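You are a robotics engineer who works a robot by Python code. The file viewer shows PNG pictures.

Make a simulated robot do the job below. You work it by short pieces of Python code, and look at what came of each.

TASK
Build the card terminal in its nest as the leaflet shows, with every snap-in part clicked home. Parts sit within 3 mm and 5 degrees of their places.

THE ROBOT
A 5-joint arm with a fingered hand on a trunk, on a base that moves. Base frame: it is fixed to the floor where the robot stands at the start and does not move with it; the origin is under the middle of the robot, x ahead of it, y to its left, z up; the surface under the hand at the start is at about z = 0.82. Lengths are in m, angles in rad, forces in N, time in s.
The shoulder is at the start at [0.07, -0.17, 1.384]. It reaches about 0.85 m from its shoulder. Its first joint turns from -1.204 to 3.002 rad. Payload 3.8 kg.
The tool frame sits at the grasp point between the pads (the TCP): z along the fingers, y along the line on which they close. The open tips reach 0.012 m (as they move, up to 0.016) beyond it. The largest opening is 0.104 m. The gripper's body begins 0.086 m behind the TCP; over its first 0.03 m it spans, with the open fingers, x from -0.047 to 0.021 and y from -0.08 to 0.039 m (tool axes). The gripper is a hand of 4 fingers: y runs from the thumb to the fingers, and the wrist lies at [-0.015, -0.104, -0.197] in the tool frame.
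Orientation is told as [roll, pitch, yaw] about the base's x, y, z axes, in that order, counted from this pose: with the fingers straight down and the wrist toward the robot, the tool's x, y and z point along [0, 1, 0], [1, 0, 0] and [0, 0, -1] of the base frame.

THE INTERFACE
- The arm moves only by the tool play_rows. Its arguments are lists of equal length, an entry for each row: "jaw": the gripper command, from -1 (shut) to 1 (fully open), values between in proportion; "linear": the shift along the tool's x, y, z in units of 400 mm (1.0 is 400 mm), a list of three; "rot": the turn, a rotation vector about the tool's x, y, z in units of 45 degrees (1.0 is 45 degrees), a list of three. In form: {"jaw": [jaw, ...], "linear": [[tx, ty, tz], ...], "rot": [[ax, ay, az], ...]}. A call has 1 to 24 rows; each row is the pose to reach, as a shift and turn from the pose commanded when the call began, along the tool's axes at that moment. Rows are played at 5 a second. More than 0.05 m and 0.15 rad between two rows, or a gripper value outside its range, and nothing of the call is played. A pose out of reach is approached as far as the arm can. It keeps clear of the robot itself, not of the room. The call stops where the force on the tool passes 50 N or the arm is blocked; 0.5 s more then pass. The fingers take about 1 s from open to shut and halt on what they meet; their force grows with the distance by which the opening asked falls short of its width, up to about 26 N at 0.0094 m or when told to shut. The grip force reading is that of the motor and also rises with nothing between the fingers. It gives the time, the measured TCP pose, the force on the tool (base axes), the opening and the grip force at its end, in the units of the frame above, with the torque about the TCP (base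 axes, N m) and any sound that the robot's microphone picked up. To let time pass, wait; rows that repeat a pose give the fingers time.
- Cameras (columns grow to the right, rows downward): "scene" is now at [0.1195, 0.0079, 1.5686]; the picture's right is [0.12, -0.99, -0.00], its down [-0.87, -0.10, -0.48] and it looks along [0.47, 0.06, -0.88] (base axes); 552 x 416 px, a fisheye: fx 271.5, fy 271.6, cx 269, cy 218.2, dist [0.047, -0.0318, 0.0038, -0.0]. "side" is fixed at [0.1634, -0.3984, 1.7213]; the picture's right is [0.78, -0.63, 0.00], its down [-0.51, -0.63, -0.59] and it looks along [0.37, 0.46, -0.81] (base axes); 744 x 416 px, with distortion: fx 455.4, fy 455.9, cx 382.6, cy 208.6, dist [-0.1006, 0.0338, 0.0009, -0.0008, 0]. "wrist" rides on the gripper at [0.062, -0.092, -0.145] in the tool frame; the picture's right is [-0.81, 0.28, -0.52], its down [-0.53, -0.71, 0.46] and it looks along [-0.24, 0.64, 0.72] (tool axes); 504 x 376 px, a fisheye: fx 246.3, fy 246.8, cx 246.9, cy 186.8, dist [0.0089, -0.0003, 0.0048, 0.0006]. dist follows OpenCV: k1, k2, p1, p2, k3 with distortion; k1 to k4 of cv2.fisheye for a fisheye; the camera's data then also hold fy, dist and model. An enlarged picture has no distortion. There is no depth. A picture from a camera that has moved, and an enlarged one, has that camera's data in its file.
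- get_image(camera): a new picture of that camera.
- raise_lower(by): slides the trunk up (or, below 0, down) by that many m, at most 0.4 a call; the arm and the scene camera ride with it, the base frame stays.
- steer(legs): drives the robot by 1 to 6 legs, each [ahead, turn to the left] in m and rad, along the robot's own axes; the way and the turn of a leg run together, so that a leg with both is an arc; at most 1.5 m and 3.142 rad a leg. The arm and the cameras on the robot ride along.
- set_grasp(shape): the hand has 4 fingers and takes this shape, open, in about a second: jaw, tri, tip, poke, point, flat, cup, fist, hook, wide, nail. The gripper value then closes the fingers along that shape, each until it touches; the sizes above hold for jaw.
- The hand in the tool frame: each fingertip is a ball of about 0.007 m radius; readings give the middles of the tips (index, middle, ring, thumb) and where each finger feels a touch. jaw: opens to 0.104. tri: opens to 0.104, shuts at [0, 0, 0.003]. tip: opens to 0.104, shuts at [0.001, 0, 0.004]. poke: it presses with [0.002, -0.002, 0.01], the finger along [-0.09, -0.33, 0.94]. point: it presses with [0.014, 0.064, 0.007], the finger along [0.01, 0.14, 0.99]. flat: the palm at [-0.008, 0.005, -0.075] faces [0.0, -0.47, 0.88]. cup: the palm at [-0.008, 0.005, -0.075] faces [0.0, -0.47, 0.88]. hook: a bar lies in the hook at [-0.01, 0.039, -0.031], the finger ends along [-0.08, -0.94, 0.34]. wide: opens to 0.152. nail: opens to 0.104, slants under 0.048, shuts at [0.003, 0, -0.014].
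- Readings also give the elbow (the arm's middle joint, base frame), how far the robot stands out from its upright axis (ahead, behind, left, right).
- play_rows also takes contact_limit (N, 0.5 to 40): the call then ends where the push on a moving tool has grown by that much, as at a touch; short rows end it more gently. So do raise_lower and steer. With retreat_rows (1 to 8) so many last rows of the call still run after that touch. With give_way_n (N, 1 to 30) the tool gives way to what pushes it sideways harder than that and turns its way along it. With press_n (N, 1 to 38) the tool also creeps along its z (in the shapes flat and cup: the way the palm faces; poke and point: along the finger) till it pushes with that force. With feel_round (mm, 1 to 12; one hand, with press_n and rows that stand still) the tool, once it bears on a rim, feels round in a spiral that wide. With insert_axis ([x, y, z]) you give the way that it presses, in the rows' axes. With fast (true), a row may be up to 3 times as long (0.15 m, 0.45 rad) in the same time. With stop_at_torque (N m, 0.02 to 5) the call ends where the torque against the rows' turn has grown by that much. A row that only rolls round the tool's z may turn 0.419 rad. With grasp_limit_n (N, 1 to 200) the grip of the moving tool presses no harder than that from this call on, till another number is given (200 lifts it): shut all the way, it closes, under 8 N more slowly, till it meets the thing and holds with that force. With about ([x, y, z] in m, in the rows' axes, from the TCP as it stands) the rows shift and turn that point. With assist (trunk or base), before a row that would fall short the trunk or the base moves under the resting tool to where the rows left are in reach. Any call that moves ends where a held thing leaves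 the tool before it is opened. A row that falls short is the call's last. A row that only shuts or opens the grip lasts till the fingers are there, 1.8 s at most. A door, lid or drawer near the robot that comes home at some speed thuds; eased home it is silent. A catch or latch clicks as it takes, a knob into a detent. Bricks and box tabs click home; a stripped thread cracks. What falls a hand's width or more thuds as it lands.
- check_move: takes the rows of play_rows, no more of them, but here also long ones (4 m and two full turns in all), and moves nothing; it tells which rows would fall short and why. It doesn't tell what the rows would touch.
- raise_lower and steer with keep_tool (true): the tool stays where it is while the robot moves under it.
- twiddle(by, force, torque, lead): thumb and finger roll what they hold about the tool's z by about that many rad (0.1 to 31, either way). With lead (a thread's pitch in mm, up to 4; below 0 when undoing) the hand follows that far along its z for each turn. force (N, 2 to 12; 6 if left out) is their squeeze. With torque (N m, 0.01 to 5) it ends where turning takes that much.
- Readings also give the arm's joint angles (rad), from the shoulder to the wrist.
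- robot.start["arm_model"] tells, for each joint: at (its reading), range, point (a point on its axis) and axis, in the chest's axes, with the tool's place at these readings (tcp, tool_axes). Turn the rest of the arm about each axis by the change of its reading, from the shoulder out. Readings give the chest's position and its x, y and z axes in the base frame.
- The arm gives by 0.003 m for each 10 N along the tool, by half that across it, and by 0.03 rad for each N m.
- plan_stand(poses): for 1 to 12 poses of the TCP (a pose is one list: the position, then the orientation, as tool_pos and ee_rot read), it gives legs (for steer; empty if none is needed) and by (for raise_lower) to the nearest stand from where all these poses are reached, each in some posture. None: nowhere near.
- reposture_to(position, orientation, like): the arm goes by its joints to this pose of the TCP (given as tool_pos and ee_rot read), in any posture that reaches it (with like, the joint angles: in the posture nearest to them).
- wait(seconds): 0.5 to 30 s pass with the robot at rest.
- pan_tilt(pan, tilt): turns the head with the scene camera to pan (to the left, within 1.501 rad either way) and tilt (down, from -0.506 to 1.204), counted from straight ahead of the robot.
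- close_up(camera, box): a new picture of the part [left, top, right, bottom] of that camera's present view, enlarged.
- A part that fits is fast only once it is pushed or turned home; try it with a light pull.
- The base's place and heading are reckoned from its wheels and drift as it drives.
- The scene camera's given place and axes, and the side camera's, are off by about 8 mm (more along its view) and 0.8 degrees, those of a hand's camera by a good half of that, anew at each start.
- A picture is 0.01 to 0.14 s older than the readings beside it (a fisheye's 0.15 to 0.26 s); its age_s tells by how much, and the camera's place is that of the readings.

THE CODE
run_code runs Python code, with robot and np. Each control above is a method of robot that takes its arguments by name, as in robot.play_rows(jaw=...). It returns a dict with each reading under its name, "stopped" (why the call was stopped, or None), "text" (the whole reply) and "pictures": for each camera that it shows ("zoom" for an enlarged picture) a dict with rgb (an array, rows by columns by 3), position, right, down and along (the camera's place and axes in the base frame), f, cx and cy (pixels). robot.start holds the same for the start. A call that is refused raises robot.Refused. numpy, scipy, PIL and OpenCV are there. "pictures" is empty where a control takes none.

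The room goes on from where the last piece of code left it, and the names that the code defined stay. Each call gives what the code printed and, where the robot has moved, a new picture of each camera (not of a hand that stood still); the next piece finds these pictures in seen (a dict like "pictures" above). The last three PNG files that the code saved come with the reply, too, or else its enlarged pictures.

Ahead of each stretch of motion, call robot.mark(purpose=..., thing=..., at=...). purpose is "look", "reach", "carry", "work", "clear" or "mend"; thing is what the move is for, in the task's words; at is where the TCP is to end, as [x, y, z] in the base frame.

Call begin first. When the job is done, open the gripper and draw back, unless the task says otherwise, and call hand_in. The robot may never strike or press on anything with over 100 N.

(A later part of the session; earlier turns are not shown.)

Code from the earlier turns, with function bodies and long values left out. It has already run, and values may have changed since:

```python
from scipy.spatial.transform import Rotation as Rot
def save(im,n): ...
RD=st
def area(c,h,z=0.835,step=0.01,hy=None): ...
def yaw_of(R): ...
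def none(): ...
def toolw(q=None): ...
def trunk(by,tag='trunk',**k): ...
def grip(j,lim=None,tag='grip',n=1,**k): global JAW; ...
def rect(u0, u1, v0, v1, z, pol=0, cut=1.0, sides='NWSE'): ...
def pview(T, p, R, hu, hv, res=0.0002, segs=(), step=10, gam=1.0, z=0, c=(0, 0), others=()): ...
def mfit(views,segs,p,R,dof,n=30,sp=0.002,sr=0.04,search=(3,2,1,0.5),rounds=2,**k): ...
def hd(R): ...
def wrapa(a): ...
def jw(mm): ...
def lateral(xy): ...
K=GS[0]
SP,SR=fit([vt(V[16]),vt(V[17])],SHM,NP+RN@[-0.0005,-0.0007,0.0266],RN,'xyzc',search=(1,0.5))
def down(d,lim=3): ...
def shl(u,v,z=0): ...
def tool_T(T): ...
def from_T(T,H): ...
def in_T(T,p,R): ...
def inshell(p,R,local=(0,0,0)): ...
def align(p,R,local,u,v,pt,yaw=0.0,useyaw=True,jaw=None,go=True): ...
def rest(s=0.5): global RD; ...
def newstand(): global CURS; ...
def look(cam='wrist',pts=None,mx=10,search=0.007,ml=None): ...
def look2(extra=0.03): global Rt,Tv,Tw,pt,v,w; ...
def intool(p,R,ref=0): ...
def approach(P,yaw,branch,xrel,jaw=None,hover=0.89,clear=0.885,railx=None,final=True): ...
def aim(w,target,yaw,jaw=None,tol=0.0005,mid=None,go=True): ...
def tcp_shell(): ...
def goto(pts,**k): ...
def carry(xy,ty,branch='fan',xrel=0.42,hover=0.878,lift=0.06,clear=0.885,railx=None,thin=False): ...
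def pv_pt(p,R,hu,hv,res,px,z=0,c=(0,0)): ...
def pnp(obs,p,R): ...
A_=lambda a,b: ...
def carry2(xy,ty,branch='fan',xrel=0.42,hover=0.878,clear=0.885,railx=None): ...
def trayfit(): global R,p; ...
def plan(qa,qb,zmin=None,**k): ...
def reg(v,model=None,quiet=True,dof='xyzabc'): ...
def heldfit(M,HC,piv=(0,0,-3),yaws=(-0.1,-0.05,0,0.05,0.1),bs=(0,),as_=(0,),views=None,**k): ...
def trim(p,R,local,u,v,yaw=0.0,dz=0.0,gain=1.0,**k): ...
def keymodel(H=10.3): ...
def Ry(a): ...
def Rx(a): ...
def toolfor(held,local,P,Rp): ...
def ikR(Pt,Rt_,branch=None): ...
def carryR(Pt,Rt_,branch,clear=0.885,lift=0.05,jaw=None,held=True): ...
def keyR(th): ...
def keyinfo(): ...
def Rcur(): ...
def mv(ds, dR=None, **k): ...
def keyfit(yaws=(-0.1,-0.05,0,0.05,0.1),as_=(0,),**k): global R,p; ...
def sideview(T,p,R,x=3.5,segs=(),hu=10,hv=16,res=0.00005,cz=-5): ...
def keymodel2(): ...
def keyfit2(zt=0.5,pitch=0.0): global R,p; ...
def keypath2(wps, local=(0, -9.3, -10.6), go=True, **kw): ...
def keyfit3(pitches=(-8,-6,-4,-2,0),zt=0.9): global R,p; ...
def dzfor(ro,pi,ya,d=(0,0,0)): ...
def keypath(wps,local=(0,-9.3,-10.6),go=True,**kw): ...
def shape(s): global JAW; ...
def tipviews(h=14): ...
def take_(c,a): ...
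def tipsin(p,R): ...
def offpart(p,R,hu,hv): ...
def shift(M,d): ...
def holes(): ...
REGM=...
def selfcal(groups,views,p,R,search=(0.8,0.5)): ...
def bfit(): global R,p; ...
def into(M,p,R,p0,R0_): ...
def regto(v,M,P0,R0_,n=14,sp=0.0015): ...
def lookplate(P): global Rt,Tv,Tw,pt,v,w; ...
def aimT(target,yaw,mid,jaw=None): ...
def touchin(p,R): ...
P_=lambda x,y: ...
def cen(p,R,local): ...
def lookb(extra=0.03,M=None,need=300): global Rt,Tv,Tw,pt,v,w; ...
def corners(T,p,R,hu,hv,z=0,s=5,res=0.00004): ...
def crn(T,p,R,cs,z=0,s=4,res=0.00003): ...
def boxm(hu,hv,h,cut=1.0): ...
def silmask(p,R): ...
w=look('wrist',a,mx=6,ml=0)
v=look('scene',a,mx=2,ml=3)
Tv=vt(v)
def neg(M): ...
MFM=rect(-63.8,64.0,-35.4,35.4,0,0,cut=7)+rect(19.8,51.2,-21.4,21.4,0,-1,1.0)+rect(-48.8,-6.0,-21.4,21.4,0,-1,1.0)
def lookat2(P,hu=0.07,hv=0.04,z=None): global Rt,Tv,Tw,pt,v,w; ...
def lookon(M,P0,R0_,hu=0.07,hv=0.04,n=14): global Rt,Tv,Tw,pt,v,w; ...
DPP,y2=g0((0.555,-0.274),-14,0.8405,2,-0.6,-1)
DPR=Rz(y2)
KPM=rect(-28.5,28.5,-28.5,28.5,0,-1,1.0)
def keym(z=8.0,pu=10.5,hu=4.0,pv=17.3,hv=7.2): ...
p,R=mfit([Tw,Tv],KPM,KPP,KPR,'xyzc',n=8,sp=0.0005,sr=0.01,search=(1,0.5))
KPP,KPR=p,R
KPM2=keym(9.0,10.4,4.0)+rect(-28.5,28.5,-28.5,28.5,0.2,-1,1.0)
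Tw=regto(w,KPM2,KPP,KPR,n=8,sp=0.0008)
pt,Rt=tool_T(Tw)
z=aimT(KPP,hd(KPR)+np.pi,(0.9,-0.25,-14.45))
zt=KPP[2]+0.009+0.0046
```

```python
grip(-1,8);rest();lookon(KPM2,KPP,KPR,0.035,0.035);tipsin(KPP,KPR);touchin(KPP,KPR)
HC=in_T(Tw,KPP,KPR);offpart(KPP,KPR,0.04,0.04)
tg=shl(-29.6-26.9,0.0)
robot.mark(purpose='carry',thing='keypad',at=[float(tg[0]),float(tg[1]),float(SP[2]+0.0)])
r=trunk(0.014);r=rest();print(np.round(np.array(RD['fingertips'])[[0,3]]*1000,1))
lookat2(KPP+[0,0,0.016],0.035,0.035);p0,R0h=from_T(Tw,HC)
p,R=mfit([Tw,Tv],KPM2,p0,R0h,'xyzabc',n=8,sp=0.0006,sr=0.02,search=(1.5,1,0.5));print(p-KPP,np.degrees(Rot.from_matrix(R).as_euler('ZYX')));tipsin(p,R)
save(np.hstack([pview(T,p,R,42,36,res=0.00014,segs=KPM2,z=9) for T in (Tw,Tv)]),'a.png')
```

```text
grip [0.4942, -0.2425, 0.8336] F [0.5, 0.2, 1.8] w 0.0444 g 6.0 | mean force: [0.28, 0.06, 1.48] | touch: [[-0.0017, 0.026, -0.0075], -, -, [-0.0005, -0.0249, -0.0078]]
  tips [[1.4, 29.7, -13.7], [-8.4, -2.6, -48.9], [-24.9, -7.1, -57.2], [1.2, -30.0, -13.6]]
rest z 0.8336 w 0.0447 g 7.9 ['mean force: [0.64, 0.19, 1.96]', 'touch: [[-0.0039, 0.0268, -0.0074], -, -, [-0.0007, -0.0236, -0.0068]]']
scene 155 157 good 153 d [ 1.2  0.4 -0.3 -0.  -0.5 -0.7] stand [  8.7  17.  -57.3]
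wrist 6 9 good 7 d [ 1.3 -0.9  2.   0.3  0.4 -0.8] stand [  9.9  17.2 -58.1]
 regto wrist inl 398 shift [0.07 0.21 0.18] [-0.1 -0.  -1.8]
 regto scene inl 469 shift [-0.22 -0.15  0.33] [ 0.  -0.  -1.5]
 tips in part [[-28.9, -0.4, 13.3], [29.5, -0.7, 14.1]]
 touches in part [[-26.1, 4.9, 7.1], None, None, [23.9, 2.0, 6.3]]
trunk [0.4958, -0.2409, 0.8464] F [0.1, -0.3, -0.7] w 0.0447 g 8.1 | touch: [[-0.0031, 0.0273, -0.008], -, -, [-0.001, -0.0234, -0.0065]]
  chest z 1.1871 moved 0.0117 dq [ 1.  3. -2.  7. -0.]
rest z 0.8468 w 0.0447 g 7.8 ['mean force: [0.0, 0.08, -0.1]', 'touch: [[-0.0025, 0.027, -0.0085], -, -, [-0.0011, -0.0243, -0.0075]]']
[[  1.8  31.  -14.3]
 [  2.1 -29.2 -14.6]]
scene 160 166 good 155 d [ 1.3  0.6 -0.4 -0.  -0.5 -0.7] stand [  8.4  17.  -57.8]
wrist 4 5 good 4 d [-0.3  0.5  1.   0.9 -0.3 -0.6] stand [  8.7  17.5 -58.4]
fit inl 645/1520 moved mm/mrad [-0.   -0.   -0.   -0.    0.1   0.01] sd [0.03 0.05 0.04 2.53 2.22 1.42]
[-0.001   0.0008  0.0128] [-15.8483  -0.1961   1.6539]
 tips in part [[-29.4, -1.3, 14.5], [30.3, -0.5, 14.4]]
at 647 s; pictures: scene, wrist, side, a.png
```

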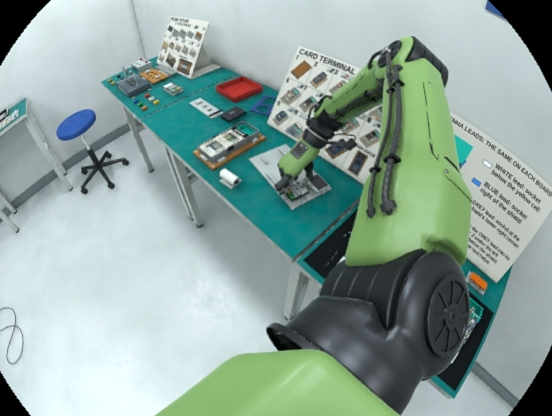

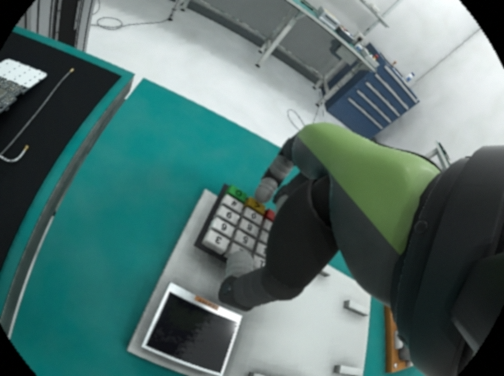

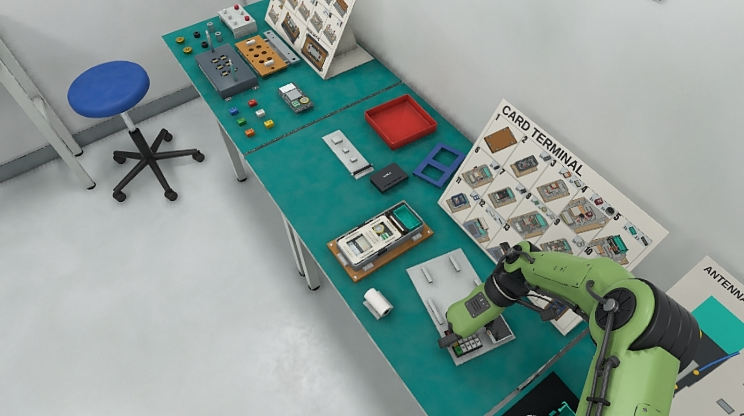

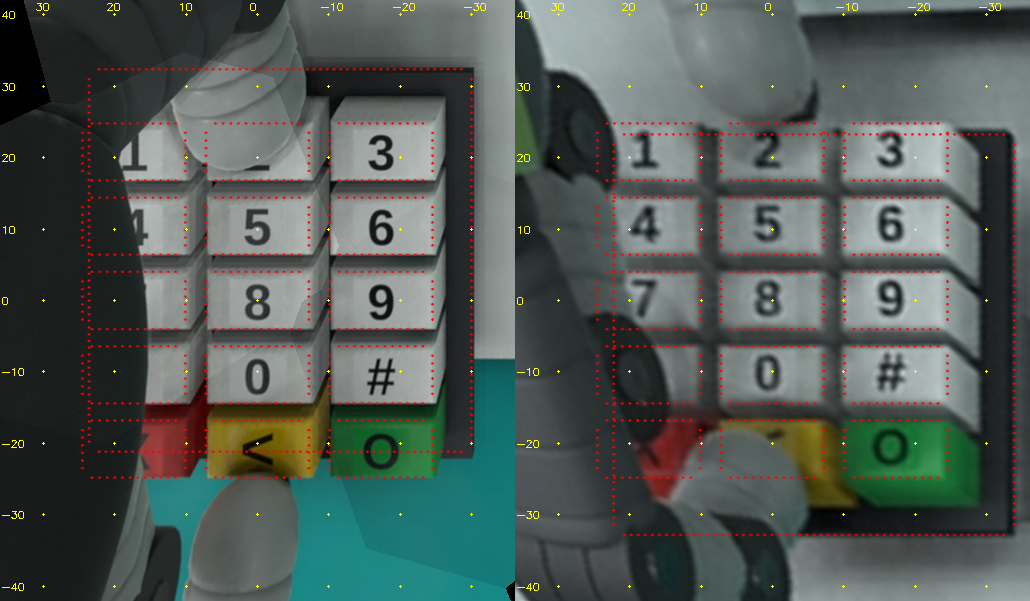

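```python
HC=in_T(Tw,p,R)
carry(tg,hd(SR)+np.pi,'fan',0.415,hover=0.876,lift=0.02,clear=0.882)
FSP=SP+SR@(np.array([-29.6,0.0,-0.9])*K/1000);FSR=SR.copy()
REG2=REGM+into(MFM,FSP,FSR,SP,SR)
def look3(M=None,extra=0.03):
    global w,v,Tw,Tv,pt,Rt
    M=REG2 if M is None else M
    p=toolw()[0];v=look('scene',area(SP,0.1,hy=0.04,z=0.86,step=0.02),mx=4,ml=4)
    w=look('wrist',np.vstack([area(p,extra,z=p[2]),area(SP,0.1,hy=0.04,z=0.857,step=0.018)]),mx=16,ml=3);Tw=regto(w,M,SP,SR,n=36,sp=0.0018);Tv=reg(v,M);pt,Rt=tool_T(Tw)
    tp=np.array(RD['fingertips'])[[0,3]];print(' tips in shell',np.round((pt+tp@Rt.T-SP)@SR/K*1000,1).tolist(),'tool yaw %.2f'%np.degrees(wrapa(yaw_of(Rt)-hd(SR))))
look3(REGM)
FSP,FSR=mfit([Tw,Tv],MFM,FSP,FSR,'xyzc',n=8,sp=0.0005,sr=0.005,search=(1,0.5));inshell(FSP,FSR)
p0,R0h=from_T(Tw,HC);inshell(p0,R0h)
p,R=mfit([Tw,Tv],KPM2,p0,R0h,'xyzabc',n=8,sp=0.0006,sr=0.02,search=(1.5,1,0.5));inshell(p,R);tipsin(p,R)
save(np.hstack([pview(T,SP,SR,80,50,res=0.00016,segs=REGM,c=(-22,0),z=0.5,others=[(MFM,FSP,FSR,(0,0,255)),(KPM2,p,R,(255,0,255))]) for T in (Tw,Tv)]),'a.png')
```

```text
trunk [0.4947, -0.2418, 0.8906] F [-0.6, -0.1, -1.0] w 0.0447 g 7.3 | touch: [[-0.0034, 0.0267, -0.0069], -, -, [-0.0007, -0.0238, -0.0069]]
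  chest z 1.2313 moved 0.0442 dq [ 1.  3. -0.  4. -0.]
rest z 0.891 w 0.0447 g 7.6 ['mean force: [0.04, 0.33, -0.24]', 'touch: [[-0.0031, 0.0265, -0.0079], -, -, [-0.0011, -0.0242, -0.0069]]']
drive 0.288 turn 0.000 lat 0.002
steer [0.4936, 0.0628, 0.8912] F [-0.3, -0.2, -1.5] w 0.0436 g 8.1 | touch: [[-0.0029, 0.026, -0.0074], -, -, [-0.0023, -0.025, -0.0069]]
  odo [0.0548, -0.3505, 1.567] chest [0.0529, -0.3469, 1.2328] q [-1.011, 2.075, 0.0, 1.351, 0.0, 0.962, 0.883]
rest z 0.8915 w 0.0436 g 8.3 ['mean force: [0.22, -0.07, -0.34]', 'touch: [[-0.0026, 0.0259, -0.0075], -, -, [-0.0031, -0.0247, -0.0064]]']
fix 106 98 103 good 86 stand [ 10.3   9.3 -61.4] chest [ 0.0424 -0.3401  1.2315] heading 86.4
4 rows; min [ 0.4082 -0.4329 -0.3429] max [ 0.4101 -0.3878 -0.3418] tilt 0.0
goal rel [ 0.4082 -0.3878] psi 90.4 [-1.0214  2.1812  1.4827  0.9132  0.7908] z 0.889 zmin 0.889 slope [1.3306 0.0601]
arm [0.4423, 0.0597, 0.8888] F [1.1, -0.2, 0.8] w 0.0436 g 8.8 | touch: [[-0.0024, 0.0264, -0.0074], -, -, [-0.0021, -0.0247, -0.0054]]
  dq [-2.  4.  1. -2.  1.] chest z 1.2315
trunk [0.4408, 0.06, 0.8777] F [0.1, 0.1, -0.3] w 0.0436 g 7.5 | touch: [[-0.0032, 0.0255, -0.0081], -, -, [-0.0018, -0.0248, -0.0065]]
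  chest z 1.2207 moved -0.0108 dq [-2.  2.  2. -4.  0.]
rest z 0.8773 w 0.0436 g 8.0 ['mean force: [-0.1, 0.02, -0.19]', 'touch: [[-0.0026, 0.0262, -0.008], -, -, [-0.0016, -0.0256, -0.0061]]']
scene 98 94 good 87 d [ 0.7  0.8 -0.6 -0.  -0.2 -0.3] stand [  9.7  10.2 -61.7]
wrist 5 3 good 1 d [-0.3 -0.2 -0.2 -0.1  0.6  0.1] stand [ 10.1  10.4 -61.5]
 regto wrist inl 492 shift [-0.21  2.41 -0.63] [-0.   0.  -0.9]
 reg scene inl 715 shift [-0.74  0.5   0.02] [ 0.1 -0.  -2.1]
 tips in shell [[-87.5, -4.6, 31.7], [-27.9, -4.5, 31.7]] tool yaw -179.76
fit inl 624/1272 moved mm/mrad [ 0.    0.   -0.    0.    0.   -0.01] sd [0.03 0.04 0.06 0.74]
 in shell [-29.57   0.11  -0.96] yaw -0.06 slope u,v 0.0 -0.0 deg
 in shell [-59.1   -3.77  17.77] yaw -0.80 slope u,v 0.5 1.7 deg
fit inl 713/1520 moved mm/mrad [ 0.   -0.01  0.    0.63  0.01 -0.28] sd [0.03 0.04 0.04 2.79 2.56 1.36]
 in shell [-57.9   -3.94  18.17] yaw -0.66 slope u,v 0.4 3.8 deg
 tips in part [[-29.5, -0.1, 13.7], [30.1, 0.6, 13.4]]
at 655 s; pictures: scene, wrist, side, a.png
```

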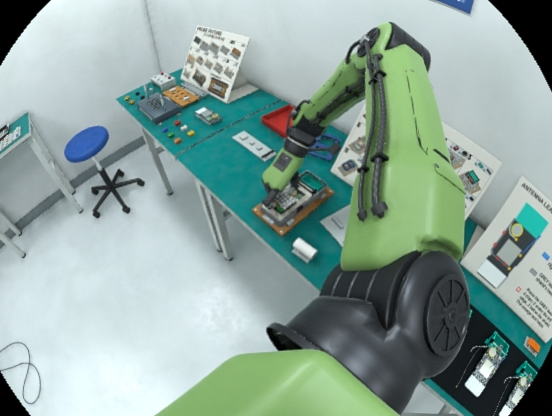

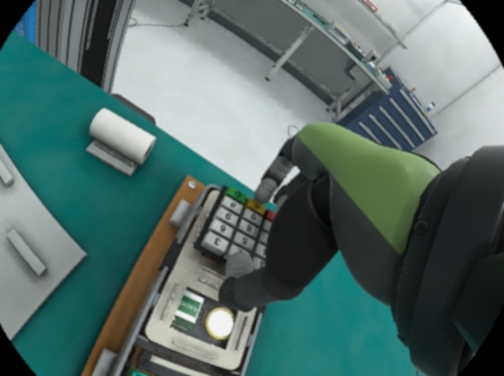

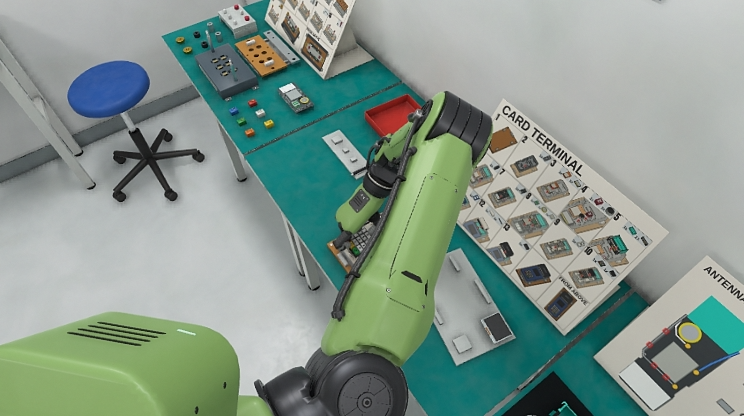

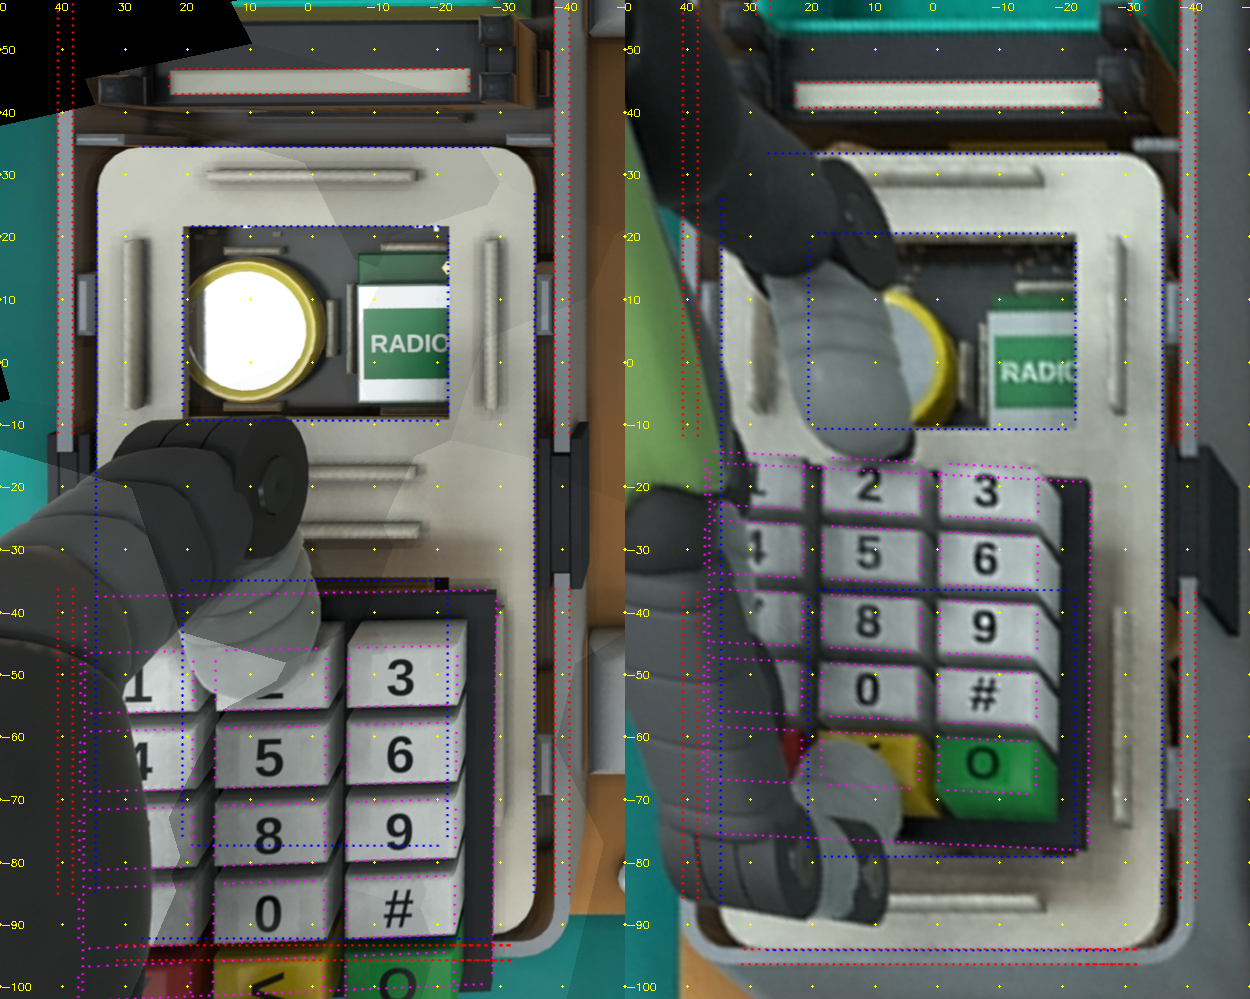

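```python
HC=in_T(Tw,p,R);REG2=REGM+into(MFM,FSP,FSR,SP,SR)
h=align(p,R,(0,0,0),-56.8,0.1,pt,yaw=0)
r=down((h-6.0)/1000,2.5);rest();look3()
p0,R0h=from_T(Tw,HC);inshell(p0,R0h)
p,R=mfit([Tw,Tv],KPM2,p0,R0h,'xyzabc',n=8,sp=0.0006,sr=0.02,search=(1.5,1,0.5));inshell(p,R);tipsin(p,R)
save(np.hstack([pview(T,SP,SR,50,45,res=0.00015,segs=REG2,c=(-50,0),z=0.5,others=[(KPM2,p,R,(255,0,255))]) for T in (Tw,Tv)]),'a.png')
```

```text
nudge [1.33 3.99] yaw 0.66 dz 5.66
nudge [0.4416, 0.0641, 0.882] F [0.2, -0.7, 0.2] w 0.0436 g 7.2 | touch: [[-0.0034, 0.0258, -0.0086], -, -, [-0.0019, -0.0248, -0.0059]]
  dq [-2.  5.  3. -4. -0.]
 height in shell now 23.77
trunk [0.4405, 0.0646, 0.8647] F [-0.2, -0.5, -0.1] w 0.0436 g 8.5 | touch: [[-0.0027, 0.0266, -0.0073], -, -, [-0.0019, -0.0251, -0.0063]]
  chest z 1.204 moved -0.0167 dq [-2.  5.  5. -7. -0.]
rest z 0.8647 w 0.0436 g 8.1 ['mean force: [0.12, 0.05, -0.47]', 'touch: [[-0.0029, 0.0259, -0.0075], -, -, [-0.0019, -0.0254, -0.0052]]']
scene 99 95 good 86 d [ 0.4 -0.2  0.1 -0.  -0.7 -0.9] stand [ 10.    9.4 -61.3]
wrist 3 2 good 1 d [-0.2  0.3 -0.1  0.5  0.5 -0.2] stand [ 10.3  10.  -60.9]
 regto wrist inl 864 shift [ 0.34  3.08 -1.58] [ 0.3 -0.4 -3.4]
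 reg scene inl 1028 shift [-0.63  0.7   0.01] [ 0.  0. -3.]
 tips in shell [[-87.1, -0.8, 21.1], [-27.4, 0.0, 21.2]] tool yaw -179.01
 in shell [-57.45   0.26   7.64] yaw 0.09 slope u,v 0.5 3.9 deg
fit inl 773/1520 moved mm/mrad [ 0.   -0.    0.   -0.02  0.04  0.  ] sd [0.03 0.03 0.04 2.71 2.52 1.32]
 in shell [-57.63   0.29   7.37] yaw 0.14 slope u,v 0.2 3.9 deg
 tips in part [[-29.4, -0.1, 13.9], [30.2, 0.6, 13.7]]
at 658 s; pictures: scene, wrist, side, a.png
```

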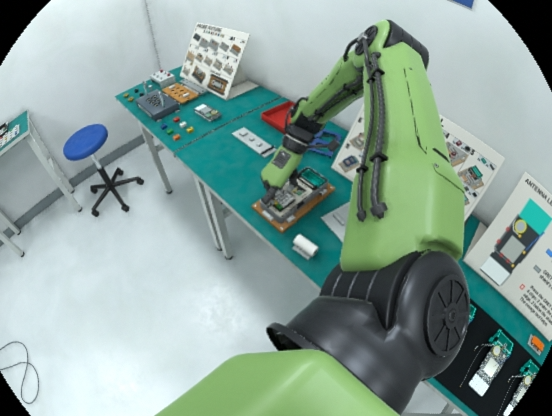

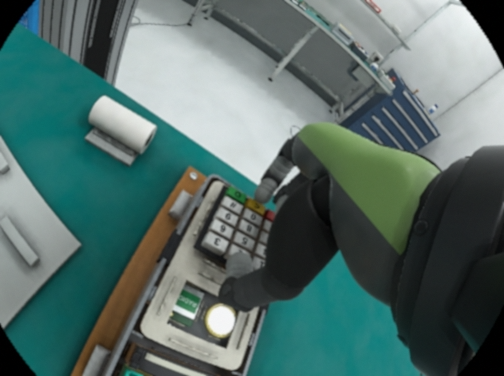

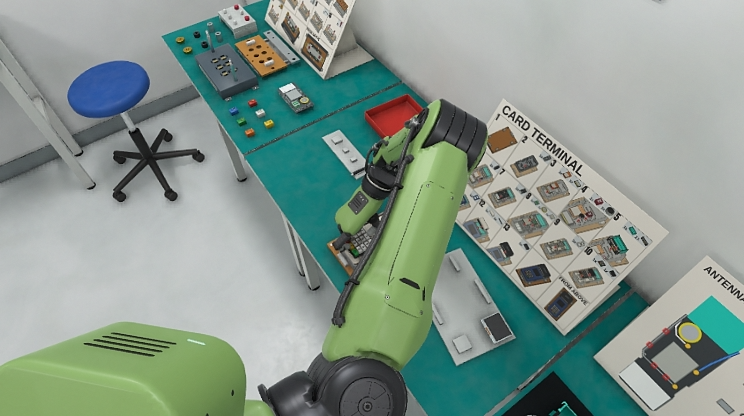

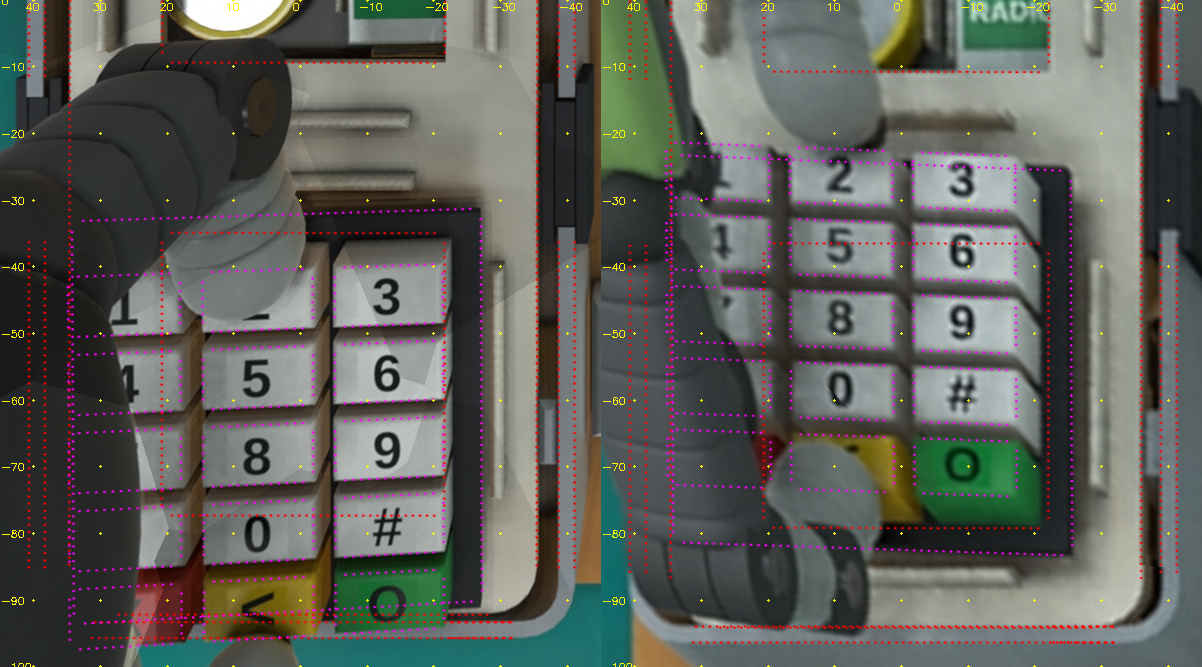

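```python
HC=in_T(Tw,p,R)
mv([(0.85,0.0,-1.5)])
r=down(0.0075,4);rest();look3()
p0,R0h=from_T(Tw,HC);inshell(p0,R0h)
p,R=mfit([Tw,Tv],KPM2,p0,R0h@Rx(np.radians(-2)),'xyzabc',n=12,sp=0.0006,sr=0.04,search=(1.5,1,0.5));inshell(p,R);tipsin(p,R)
save(np.hstack([pview(T,SP,SR,50,45,res=0.00015,segs=REG2,c=(-50,0),z=0.5,others=[(KPM2,p,R,(255,0,255))]) for T in (Tw,Tv)]),'a.png')
```

```text
tilt max 0.3 1 rows
path [0.4429, 0.0621, 0.8619] F [0.4, 0.4, -0.7] w 0.0436 g 8.1 | touch: [[-0.0028, 0.0263, -0.0081], -, -, [-0.0019, -0.0246, -0.0058]]
  dq [-4.  2.  3. -3. -3.] chest z 1.204
trunk [0.4409, 0.0626, 0.8553] F [0.1, 0.1, 1.7] w 0.044 g 8.1 | touch: [[-0.0028, 0.0268, -0.008], -, -, [-0.0021, -0.0261, -0.0075]] | stopped: contact
  chest z 1.1954 moved -0.0086 dq [-2.  2.  0.  4. -1.]
rest z 0.8553 w 0.044 g 8.3 ['mean force: [-0.44, -0.11, 0.39]', 'touch: [[-0.0037, 0.0258, -0.0088], -, -, [-0.0026, -0.0251, -0.007]]']
scene 97 95 good 86 d [ 0.8  0.3 -0.2 -0.  -0.5 -0.6] stand [  9.9   9.5 -61.2]
wrist 3 2 good 1 d [-0.2  0.4 -0.1  0.7  0.5 -0.1] stand [  9.9  10.2 -60.6]
 regto wrist inl 889 shift [ 0.04  2.71 -1.89] [ 0.3 -0.5  0.5]
 reg scene inl 987 shift [-0.6   0.23 -0.01] [0.  0.1 1.3]
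 tips in shell [[-86.0, -0.8, 13.6], [-26.4, 1.5, 13.8]] tool yaw -179.28
 in shell [-56.6    0.05  -0.14] yaw -0.13 slope u,v 0.2 3.7 deg
fit inl 763/1520 moved mm/mrad [ 0.   -0.    0.    0.08 -0.06  0.01] sd [0.03 0.04 0.04 2.6  2.34 1.43]
 in shell [-56.82   0.14   0.01] yaw 1.11 slope u,v 0.2 -0.1 deg
 tips in part [[-29.2, -0.4, 13.7], [30.5, 0.7, 13.7]]
at 660 s; pictures: scene, wrist, side, a.png
```

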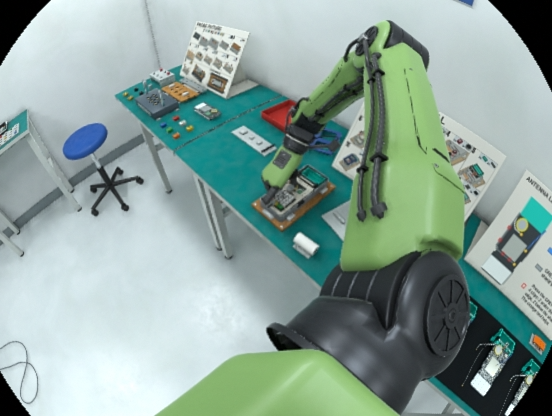

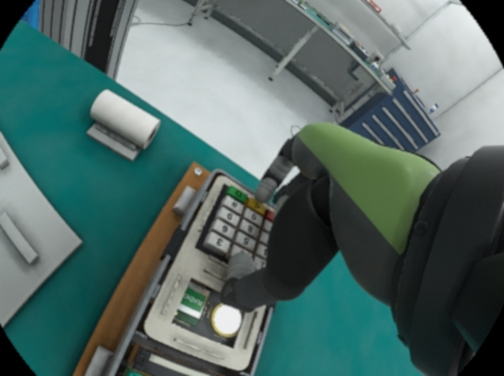

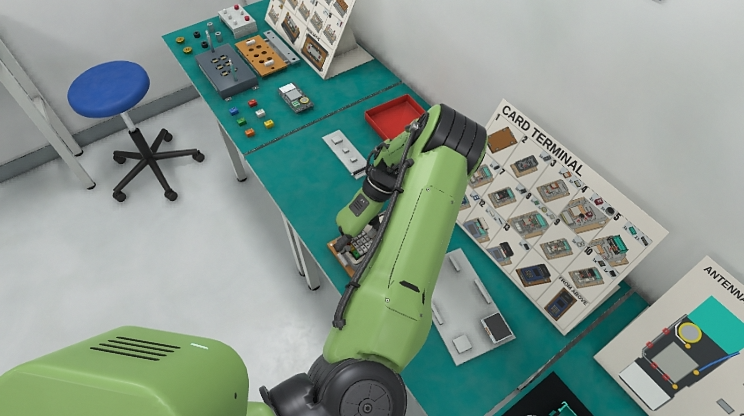

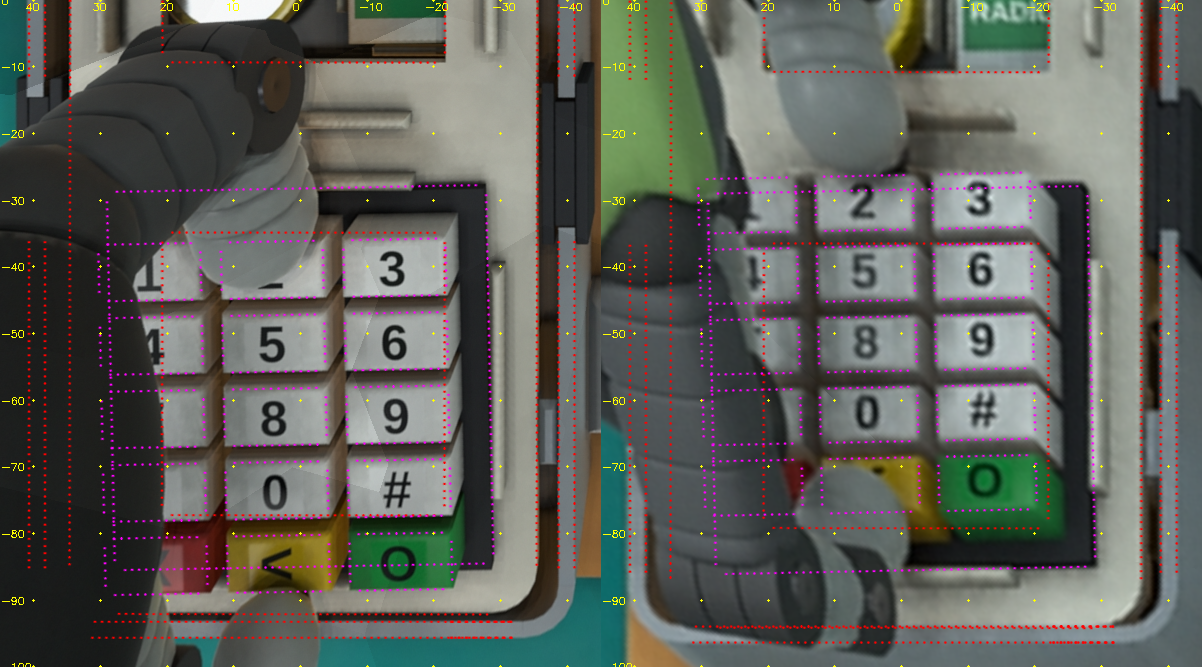

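```python
robot.mark(purpose='work',thing='keypad',at=[float(x) for x in toolw()[0]])
r=down(0.005,13);r=rest()
none()
```

```text
trunk [0.443, 0.0636, 0.8554] F [0.5, -2.2, 9.6] w 0.0452 g 8.1 | touch: [[-0.0017, 0.0273, -0.0086], -, -, [-0.001, -0.0248, -0.0078]]
  chest z 1.1923 moved -0.0031 dq [ 3.  2. -2.  0.  2.]
rest z 0.8552 w 0.0449 g 8.2 ['mean force: [0.66, -1.2, 8.86]', 'touch: [[-0.0009, 0.0254, -0.009], -, -, [-0.0003, -0.0247, -0.0077]]']
at 663 s; pictures: scene, wrist, side
```

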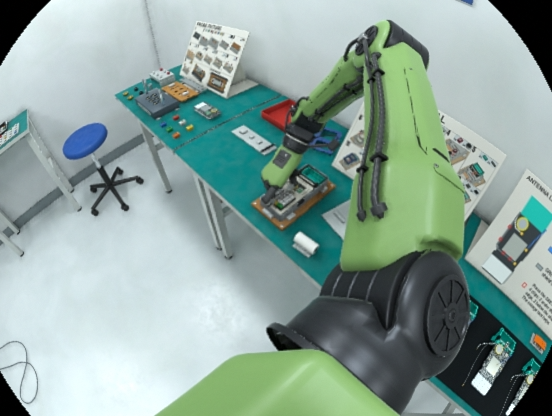

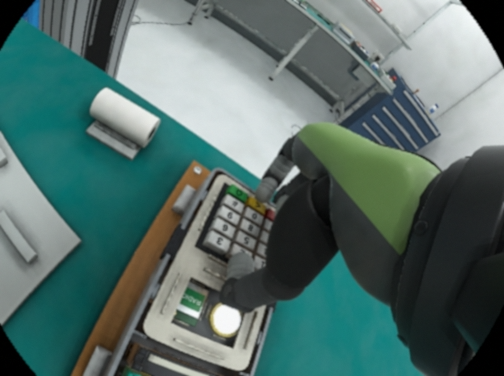

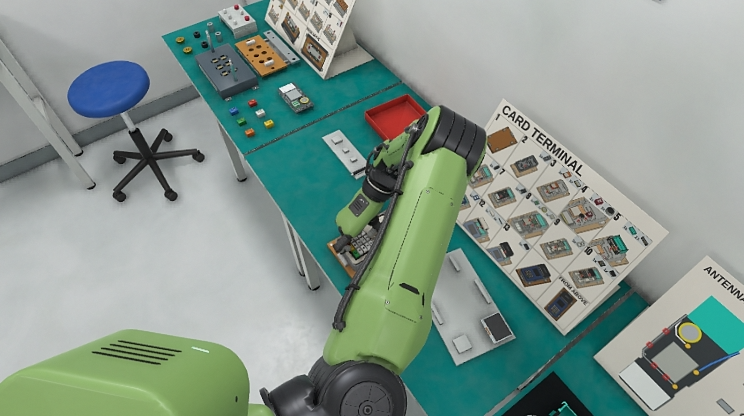

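```python
grip(-1,15)
r=down(0.003,12);r=rest()
look3()
p,R=mfit([Tw,Tv],KPM2,p,R,'xyzabc',n=8,sp=0.0005,sr=0.02,search=(1,0.5));inshell(p,R);tipsin(p,R)
none()
```

```text
grip [0.4428, 0.0639, 0.8554] F [0.2, 0.0, 9.4] w 0.0449 g 4.9 | mean force: [0.66, 0.42, 8.12] | touch: [[-0.0006, 0.0274, -0.0099], -, -, [-0.0016, -0.0242, -0.0082]]
  tips [[1.0, 29.8, -14.5], [-8.7, -3.9, -53.3], [-25.5, -5.4, -61.4], [1.1, -29.7, -14.4]]
trunk [0.4416, 0.0661, 0.8566] F [1.1, -2.5, 7.0] w 0.0448 g 5.1 | touch: [[0.0004, 0.026, -0.0082], -, -, [0.0007, -0.0251, -0.0086]] | stopped: contact
  chest z 1.1895 moved -0.0027 dq [10.  3. -2.  7.  3.]
rest z 0.8568 w 0.0447 g 9.5 ['mean force: [1.17, -1.0, 6.53]', 'touch: [[-0.0007, 0.0259, -0.0088], -, -, [-0.0015, -0.0245, -0.008]]']
scene 97 95 good 87 d [ 0.7  0.4 -0.3 -0.  -0.7 -0.9] stand [  9.6   9.6 -61.5]
wrist 2 2 good 1 d [-0.2  0.1 -0.1  0.2  0.4 -0.1] stand [  9.9   9.9 -61.3]
 regto wrist inl 861 shift [-0.25  2.48 -2.29] [-0.1 -0.3  1.8]
 reg scene inl 882 shift [-0.6   0.39  0.02] [ 0.  -0.1  6.1]
 tips in shell [[-86.1, 3.8, 13.9], [-26.7, 3.8, 13.9]] tool yaw -179.18
fit inl 733/1520 moved mm/mrad [ 0.01 -0.02 -0.03 -1.67  1.64 -1.61] sd [0.03 0.05 0.03 2.29 2.11 1.44]
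 in shell [-57.08   0.45  -0.78] yaw -0.37 slope u,v 0.2 -1.3 deg
 tips in part [[-29.0, 2.8, 14.8], [30.4, 3.2, 14.6]]
at 681 s; pictures: scene, wrist, side
```

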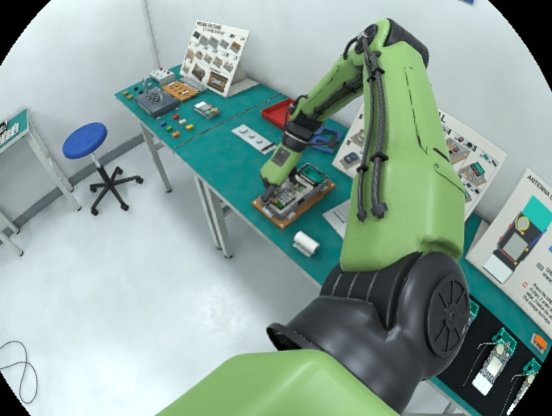

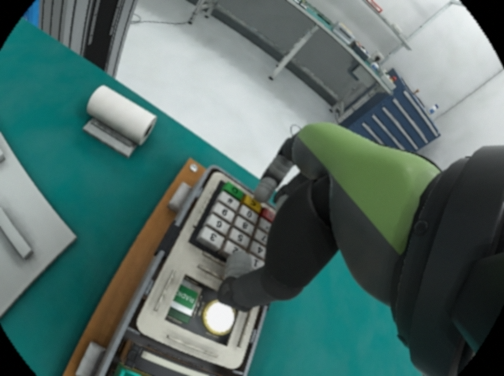

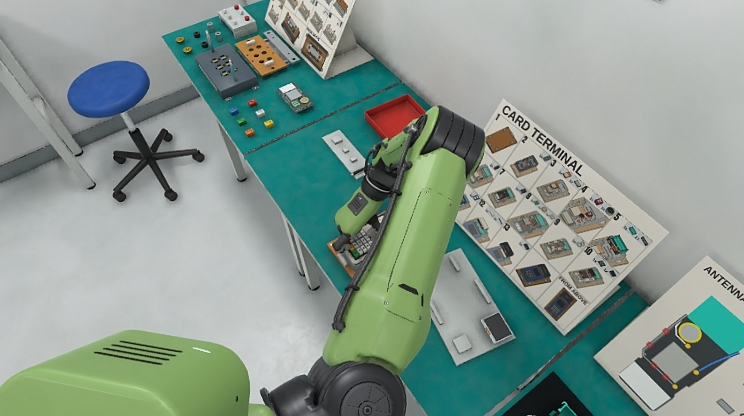

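```python
robot.mark(purpose='clear',thing='keypad',at=[float(x) for x in toolw()[0]+[0,0,0.025]])
grip(jw(47.4),8)
trunk(0.028);rest();look3()
KSP,KSR=mfit([Tw,Tv],KPM2,SP+SR@(np.array([-56.9,0.3,0.0])*K/1000),SR,'xyzabc',n=10,sp=0.0005,sr=0.015,search=(1,0.5));inshell(KSP,KSR)
save(np.hstack([pview(T,SP,SR,75,45,res=0.00018,segs=REG2,c=(-25,0),z=0.5,others=[(KPM2,KSP,KSR,(255,0,255))]) for T in (Tw,Tv)]),'a.png')
```

```text
grip [0.4424, 0.0681, 0.8565] F [0.1, -0.2, 0.4] w 0.0485 g 0.1 | mean force: [-0.23, -0.06, 0.91]
  tips [[2.1, 30.9, -13.9], [-7.7, -3.3, -57.7], [-25.4, -4.7, -66.2], [3.2, -31.9, -13.4]]
trunk [0.4426, 0.0682, 0.885] F [-0.5, 0.3, -1.2] w 0.0484 g 0.0 
  chest z 1.2175 moved 0.0283 dq [ 2.  4. -2.  0.  6.]
rest z 0.8854 w 0.0484 g 0.0 ['mean force: [-0.07, 0.17, -0.12]']
scene 97 94 good 79 d [ 0.5  0.4 -0.3 -0.  -0.4 -0.6] stand [  9.9   9.9 -61.5]
wrist 4 1 good 1 d [ 0.1 -0.1  0.  -0.1 -0.1 -0. ] stand [  9.8   9.7 -61.6]
 regto wrist inl 1230 shift [-0.84  0.98 -0.12] [ 0.1 -0.4 -2.3]
 reg scene inl 1230 shift [-0.59  0.62  0.01] [-0.1 -0.  -2.3]
 tips in shell [[-87.9, 3.3, 41.5], [-24.7, 4.8, 41.3]] tool yaw -178.94
fit inl 923/1520 moved mm/mrad [-0.    0.   -0.    0.08  0.03  0.06] sd [0.03 0.03 0.03 1.98 2.06 1.1 ]
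 in shell [-56.85   0.14   0.01] yaw -1.25 slope u,v 0.2 -0.2 deg
at 685 s; pictures: scene, wrist, side, a.png
```

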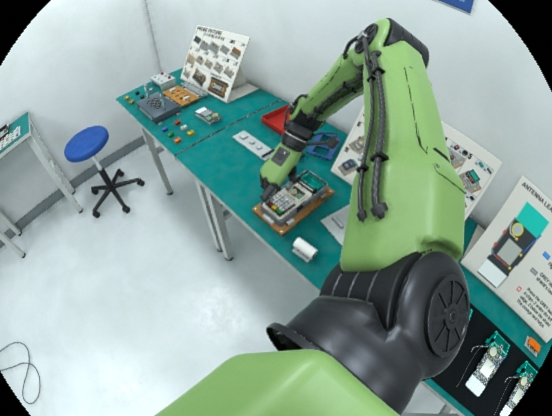

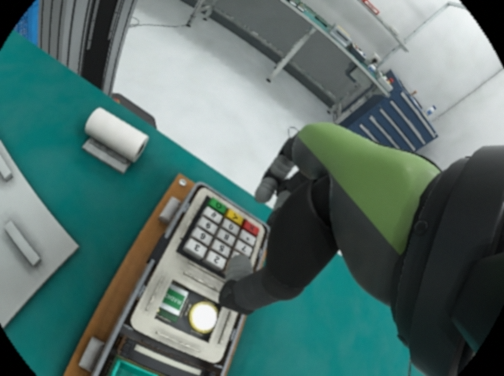

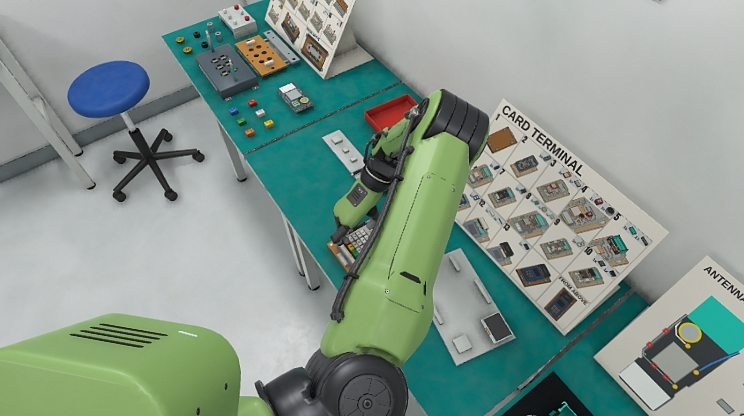

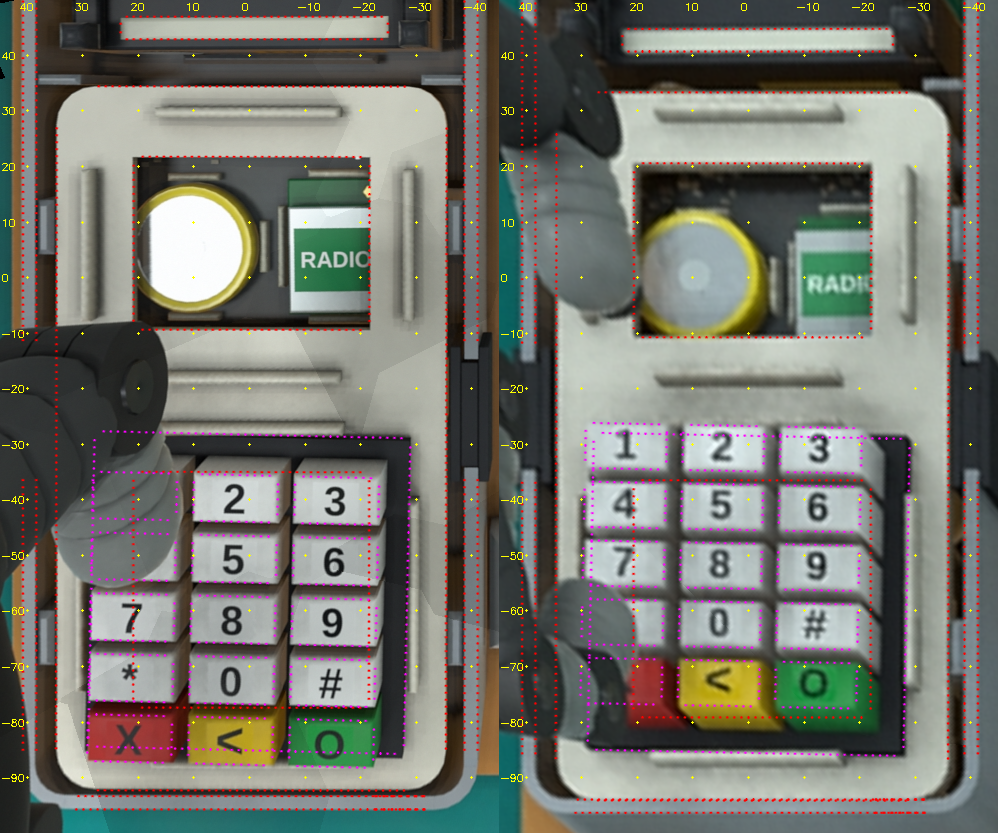

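```python
robot.mark(purpose='reach',thing='display',at=[float(x) for x in DPP])
DPM=rect(-22.6,22.4,-27.4,27.7,0,0,1.5,'NW')+rect(-17.0,20.4,-25.3,25.9,0,-1,1.0)
print(lateral(DPP))
approach(DPP,hd(DPR)+np.pi,'fan',0.41,jaw=jw(46.5),hover=0.856,clear=0.872)
lookat2(DPP,0.04,0.04)
p,R=mfit([Tw,Tv],DPM,DPP,DPR,'xyzc',n=10,sp=0.0008,sr=0.01,search=(1.5,1,0.5));print(p-DPP,np.degrees(hd(R)))
save(np.hstack([pview(T,p,R,34,36,res=0.00011,segs=DPM,step=5) for T in (Tw,Tv)]),'a.png');print([(T[0]['position']-p)@R for T in (Tw,Tv)])
```

```text
-0.5156866128827707
drive -0.314 turn 0.000 lat 0.004
steer [0.4404, -0.2527, 0.8849] F [0.4, 0.1, -0.2] w 0.0484 g 0.0 
  odo [0.0512, -0.671, 1.567] chest [0.0496, -0.6682, 1.2173] q [-1.007, 2.201, 0.0, 1.464, 0.0, 0.942, 0.798]
rest z 0.8843 w 0.0484 g 0.0 ['mean force: [-0.35, -0.1, -0.23]']
fix 156 137 143 good 133 stand [ 13.5  19.1 -63.1] chest [ 0.0214 -0.6523  1.2177] heading 86.2
6 rows; min [ 0.4089 -0.5145 -0.333 ] max [ 0.4181 -0.3981 -0.3013] tilt 0.0
goal rel [ 0.4089 -0.5145] psi 78.9 [-1.0367  2.0498  1.0432  1.2559  0.849 ] z 0.916 zmin 0.885 slope [ 1.589  -0.9321]
arm [0.5661, -0.2621, 0.9157] F [-0.1, 0.5, -0.8] w 0.0484 g 0.1 
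  dq [-0.  1. -1. -3.  3.] chest z 1.2177
trunk [0.5678, -0.2616, 0.8584] F [-0.4, -0.4, 0.7] w 0.0484 g 0.0 
  chest z 1.1577 moved -0.0600 dq [-1.  3. -3. -3.  3.]
rest z 0.8562 w 0.0484 g 0.1 ['mean force: [-0.01, 0.03, -0.17]']
scene 168 174 good 163 d [ 0.7  0.6 -0.4 -0.  -0.7 -1. ] stand [ 13.5  19.5 -63.4]
wrist 8 11 good 10 d [ 1.  -1.2  0.4  0.  -0.4 -0. ] stand [ 12.8  19.3 -62.7]
fit inl 350/524 moved mm/mrad [ 0. -0. -0.  0.  0. -0.] sd [0.03 0.04 0.04 1.88]
[ 0.0002 -0.0001 -0.0006] -14.978068327610774
[array([ 0.0898, -0.0602,  0.1643]), array([-0.3835, -0.393 ,  0.5243])]
at 692 s; pictures: scene, wrist, side, a.png
```

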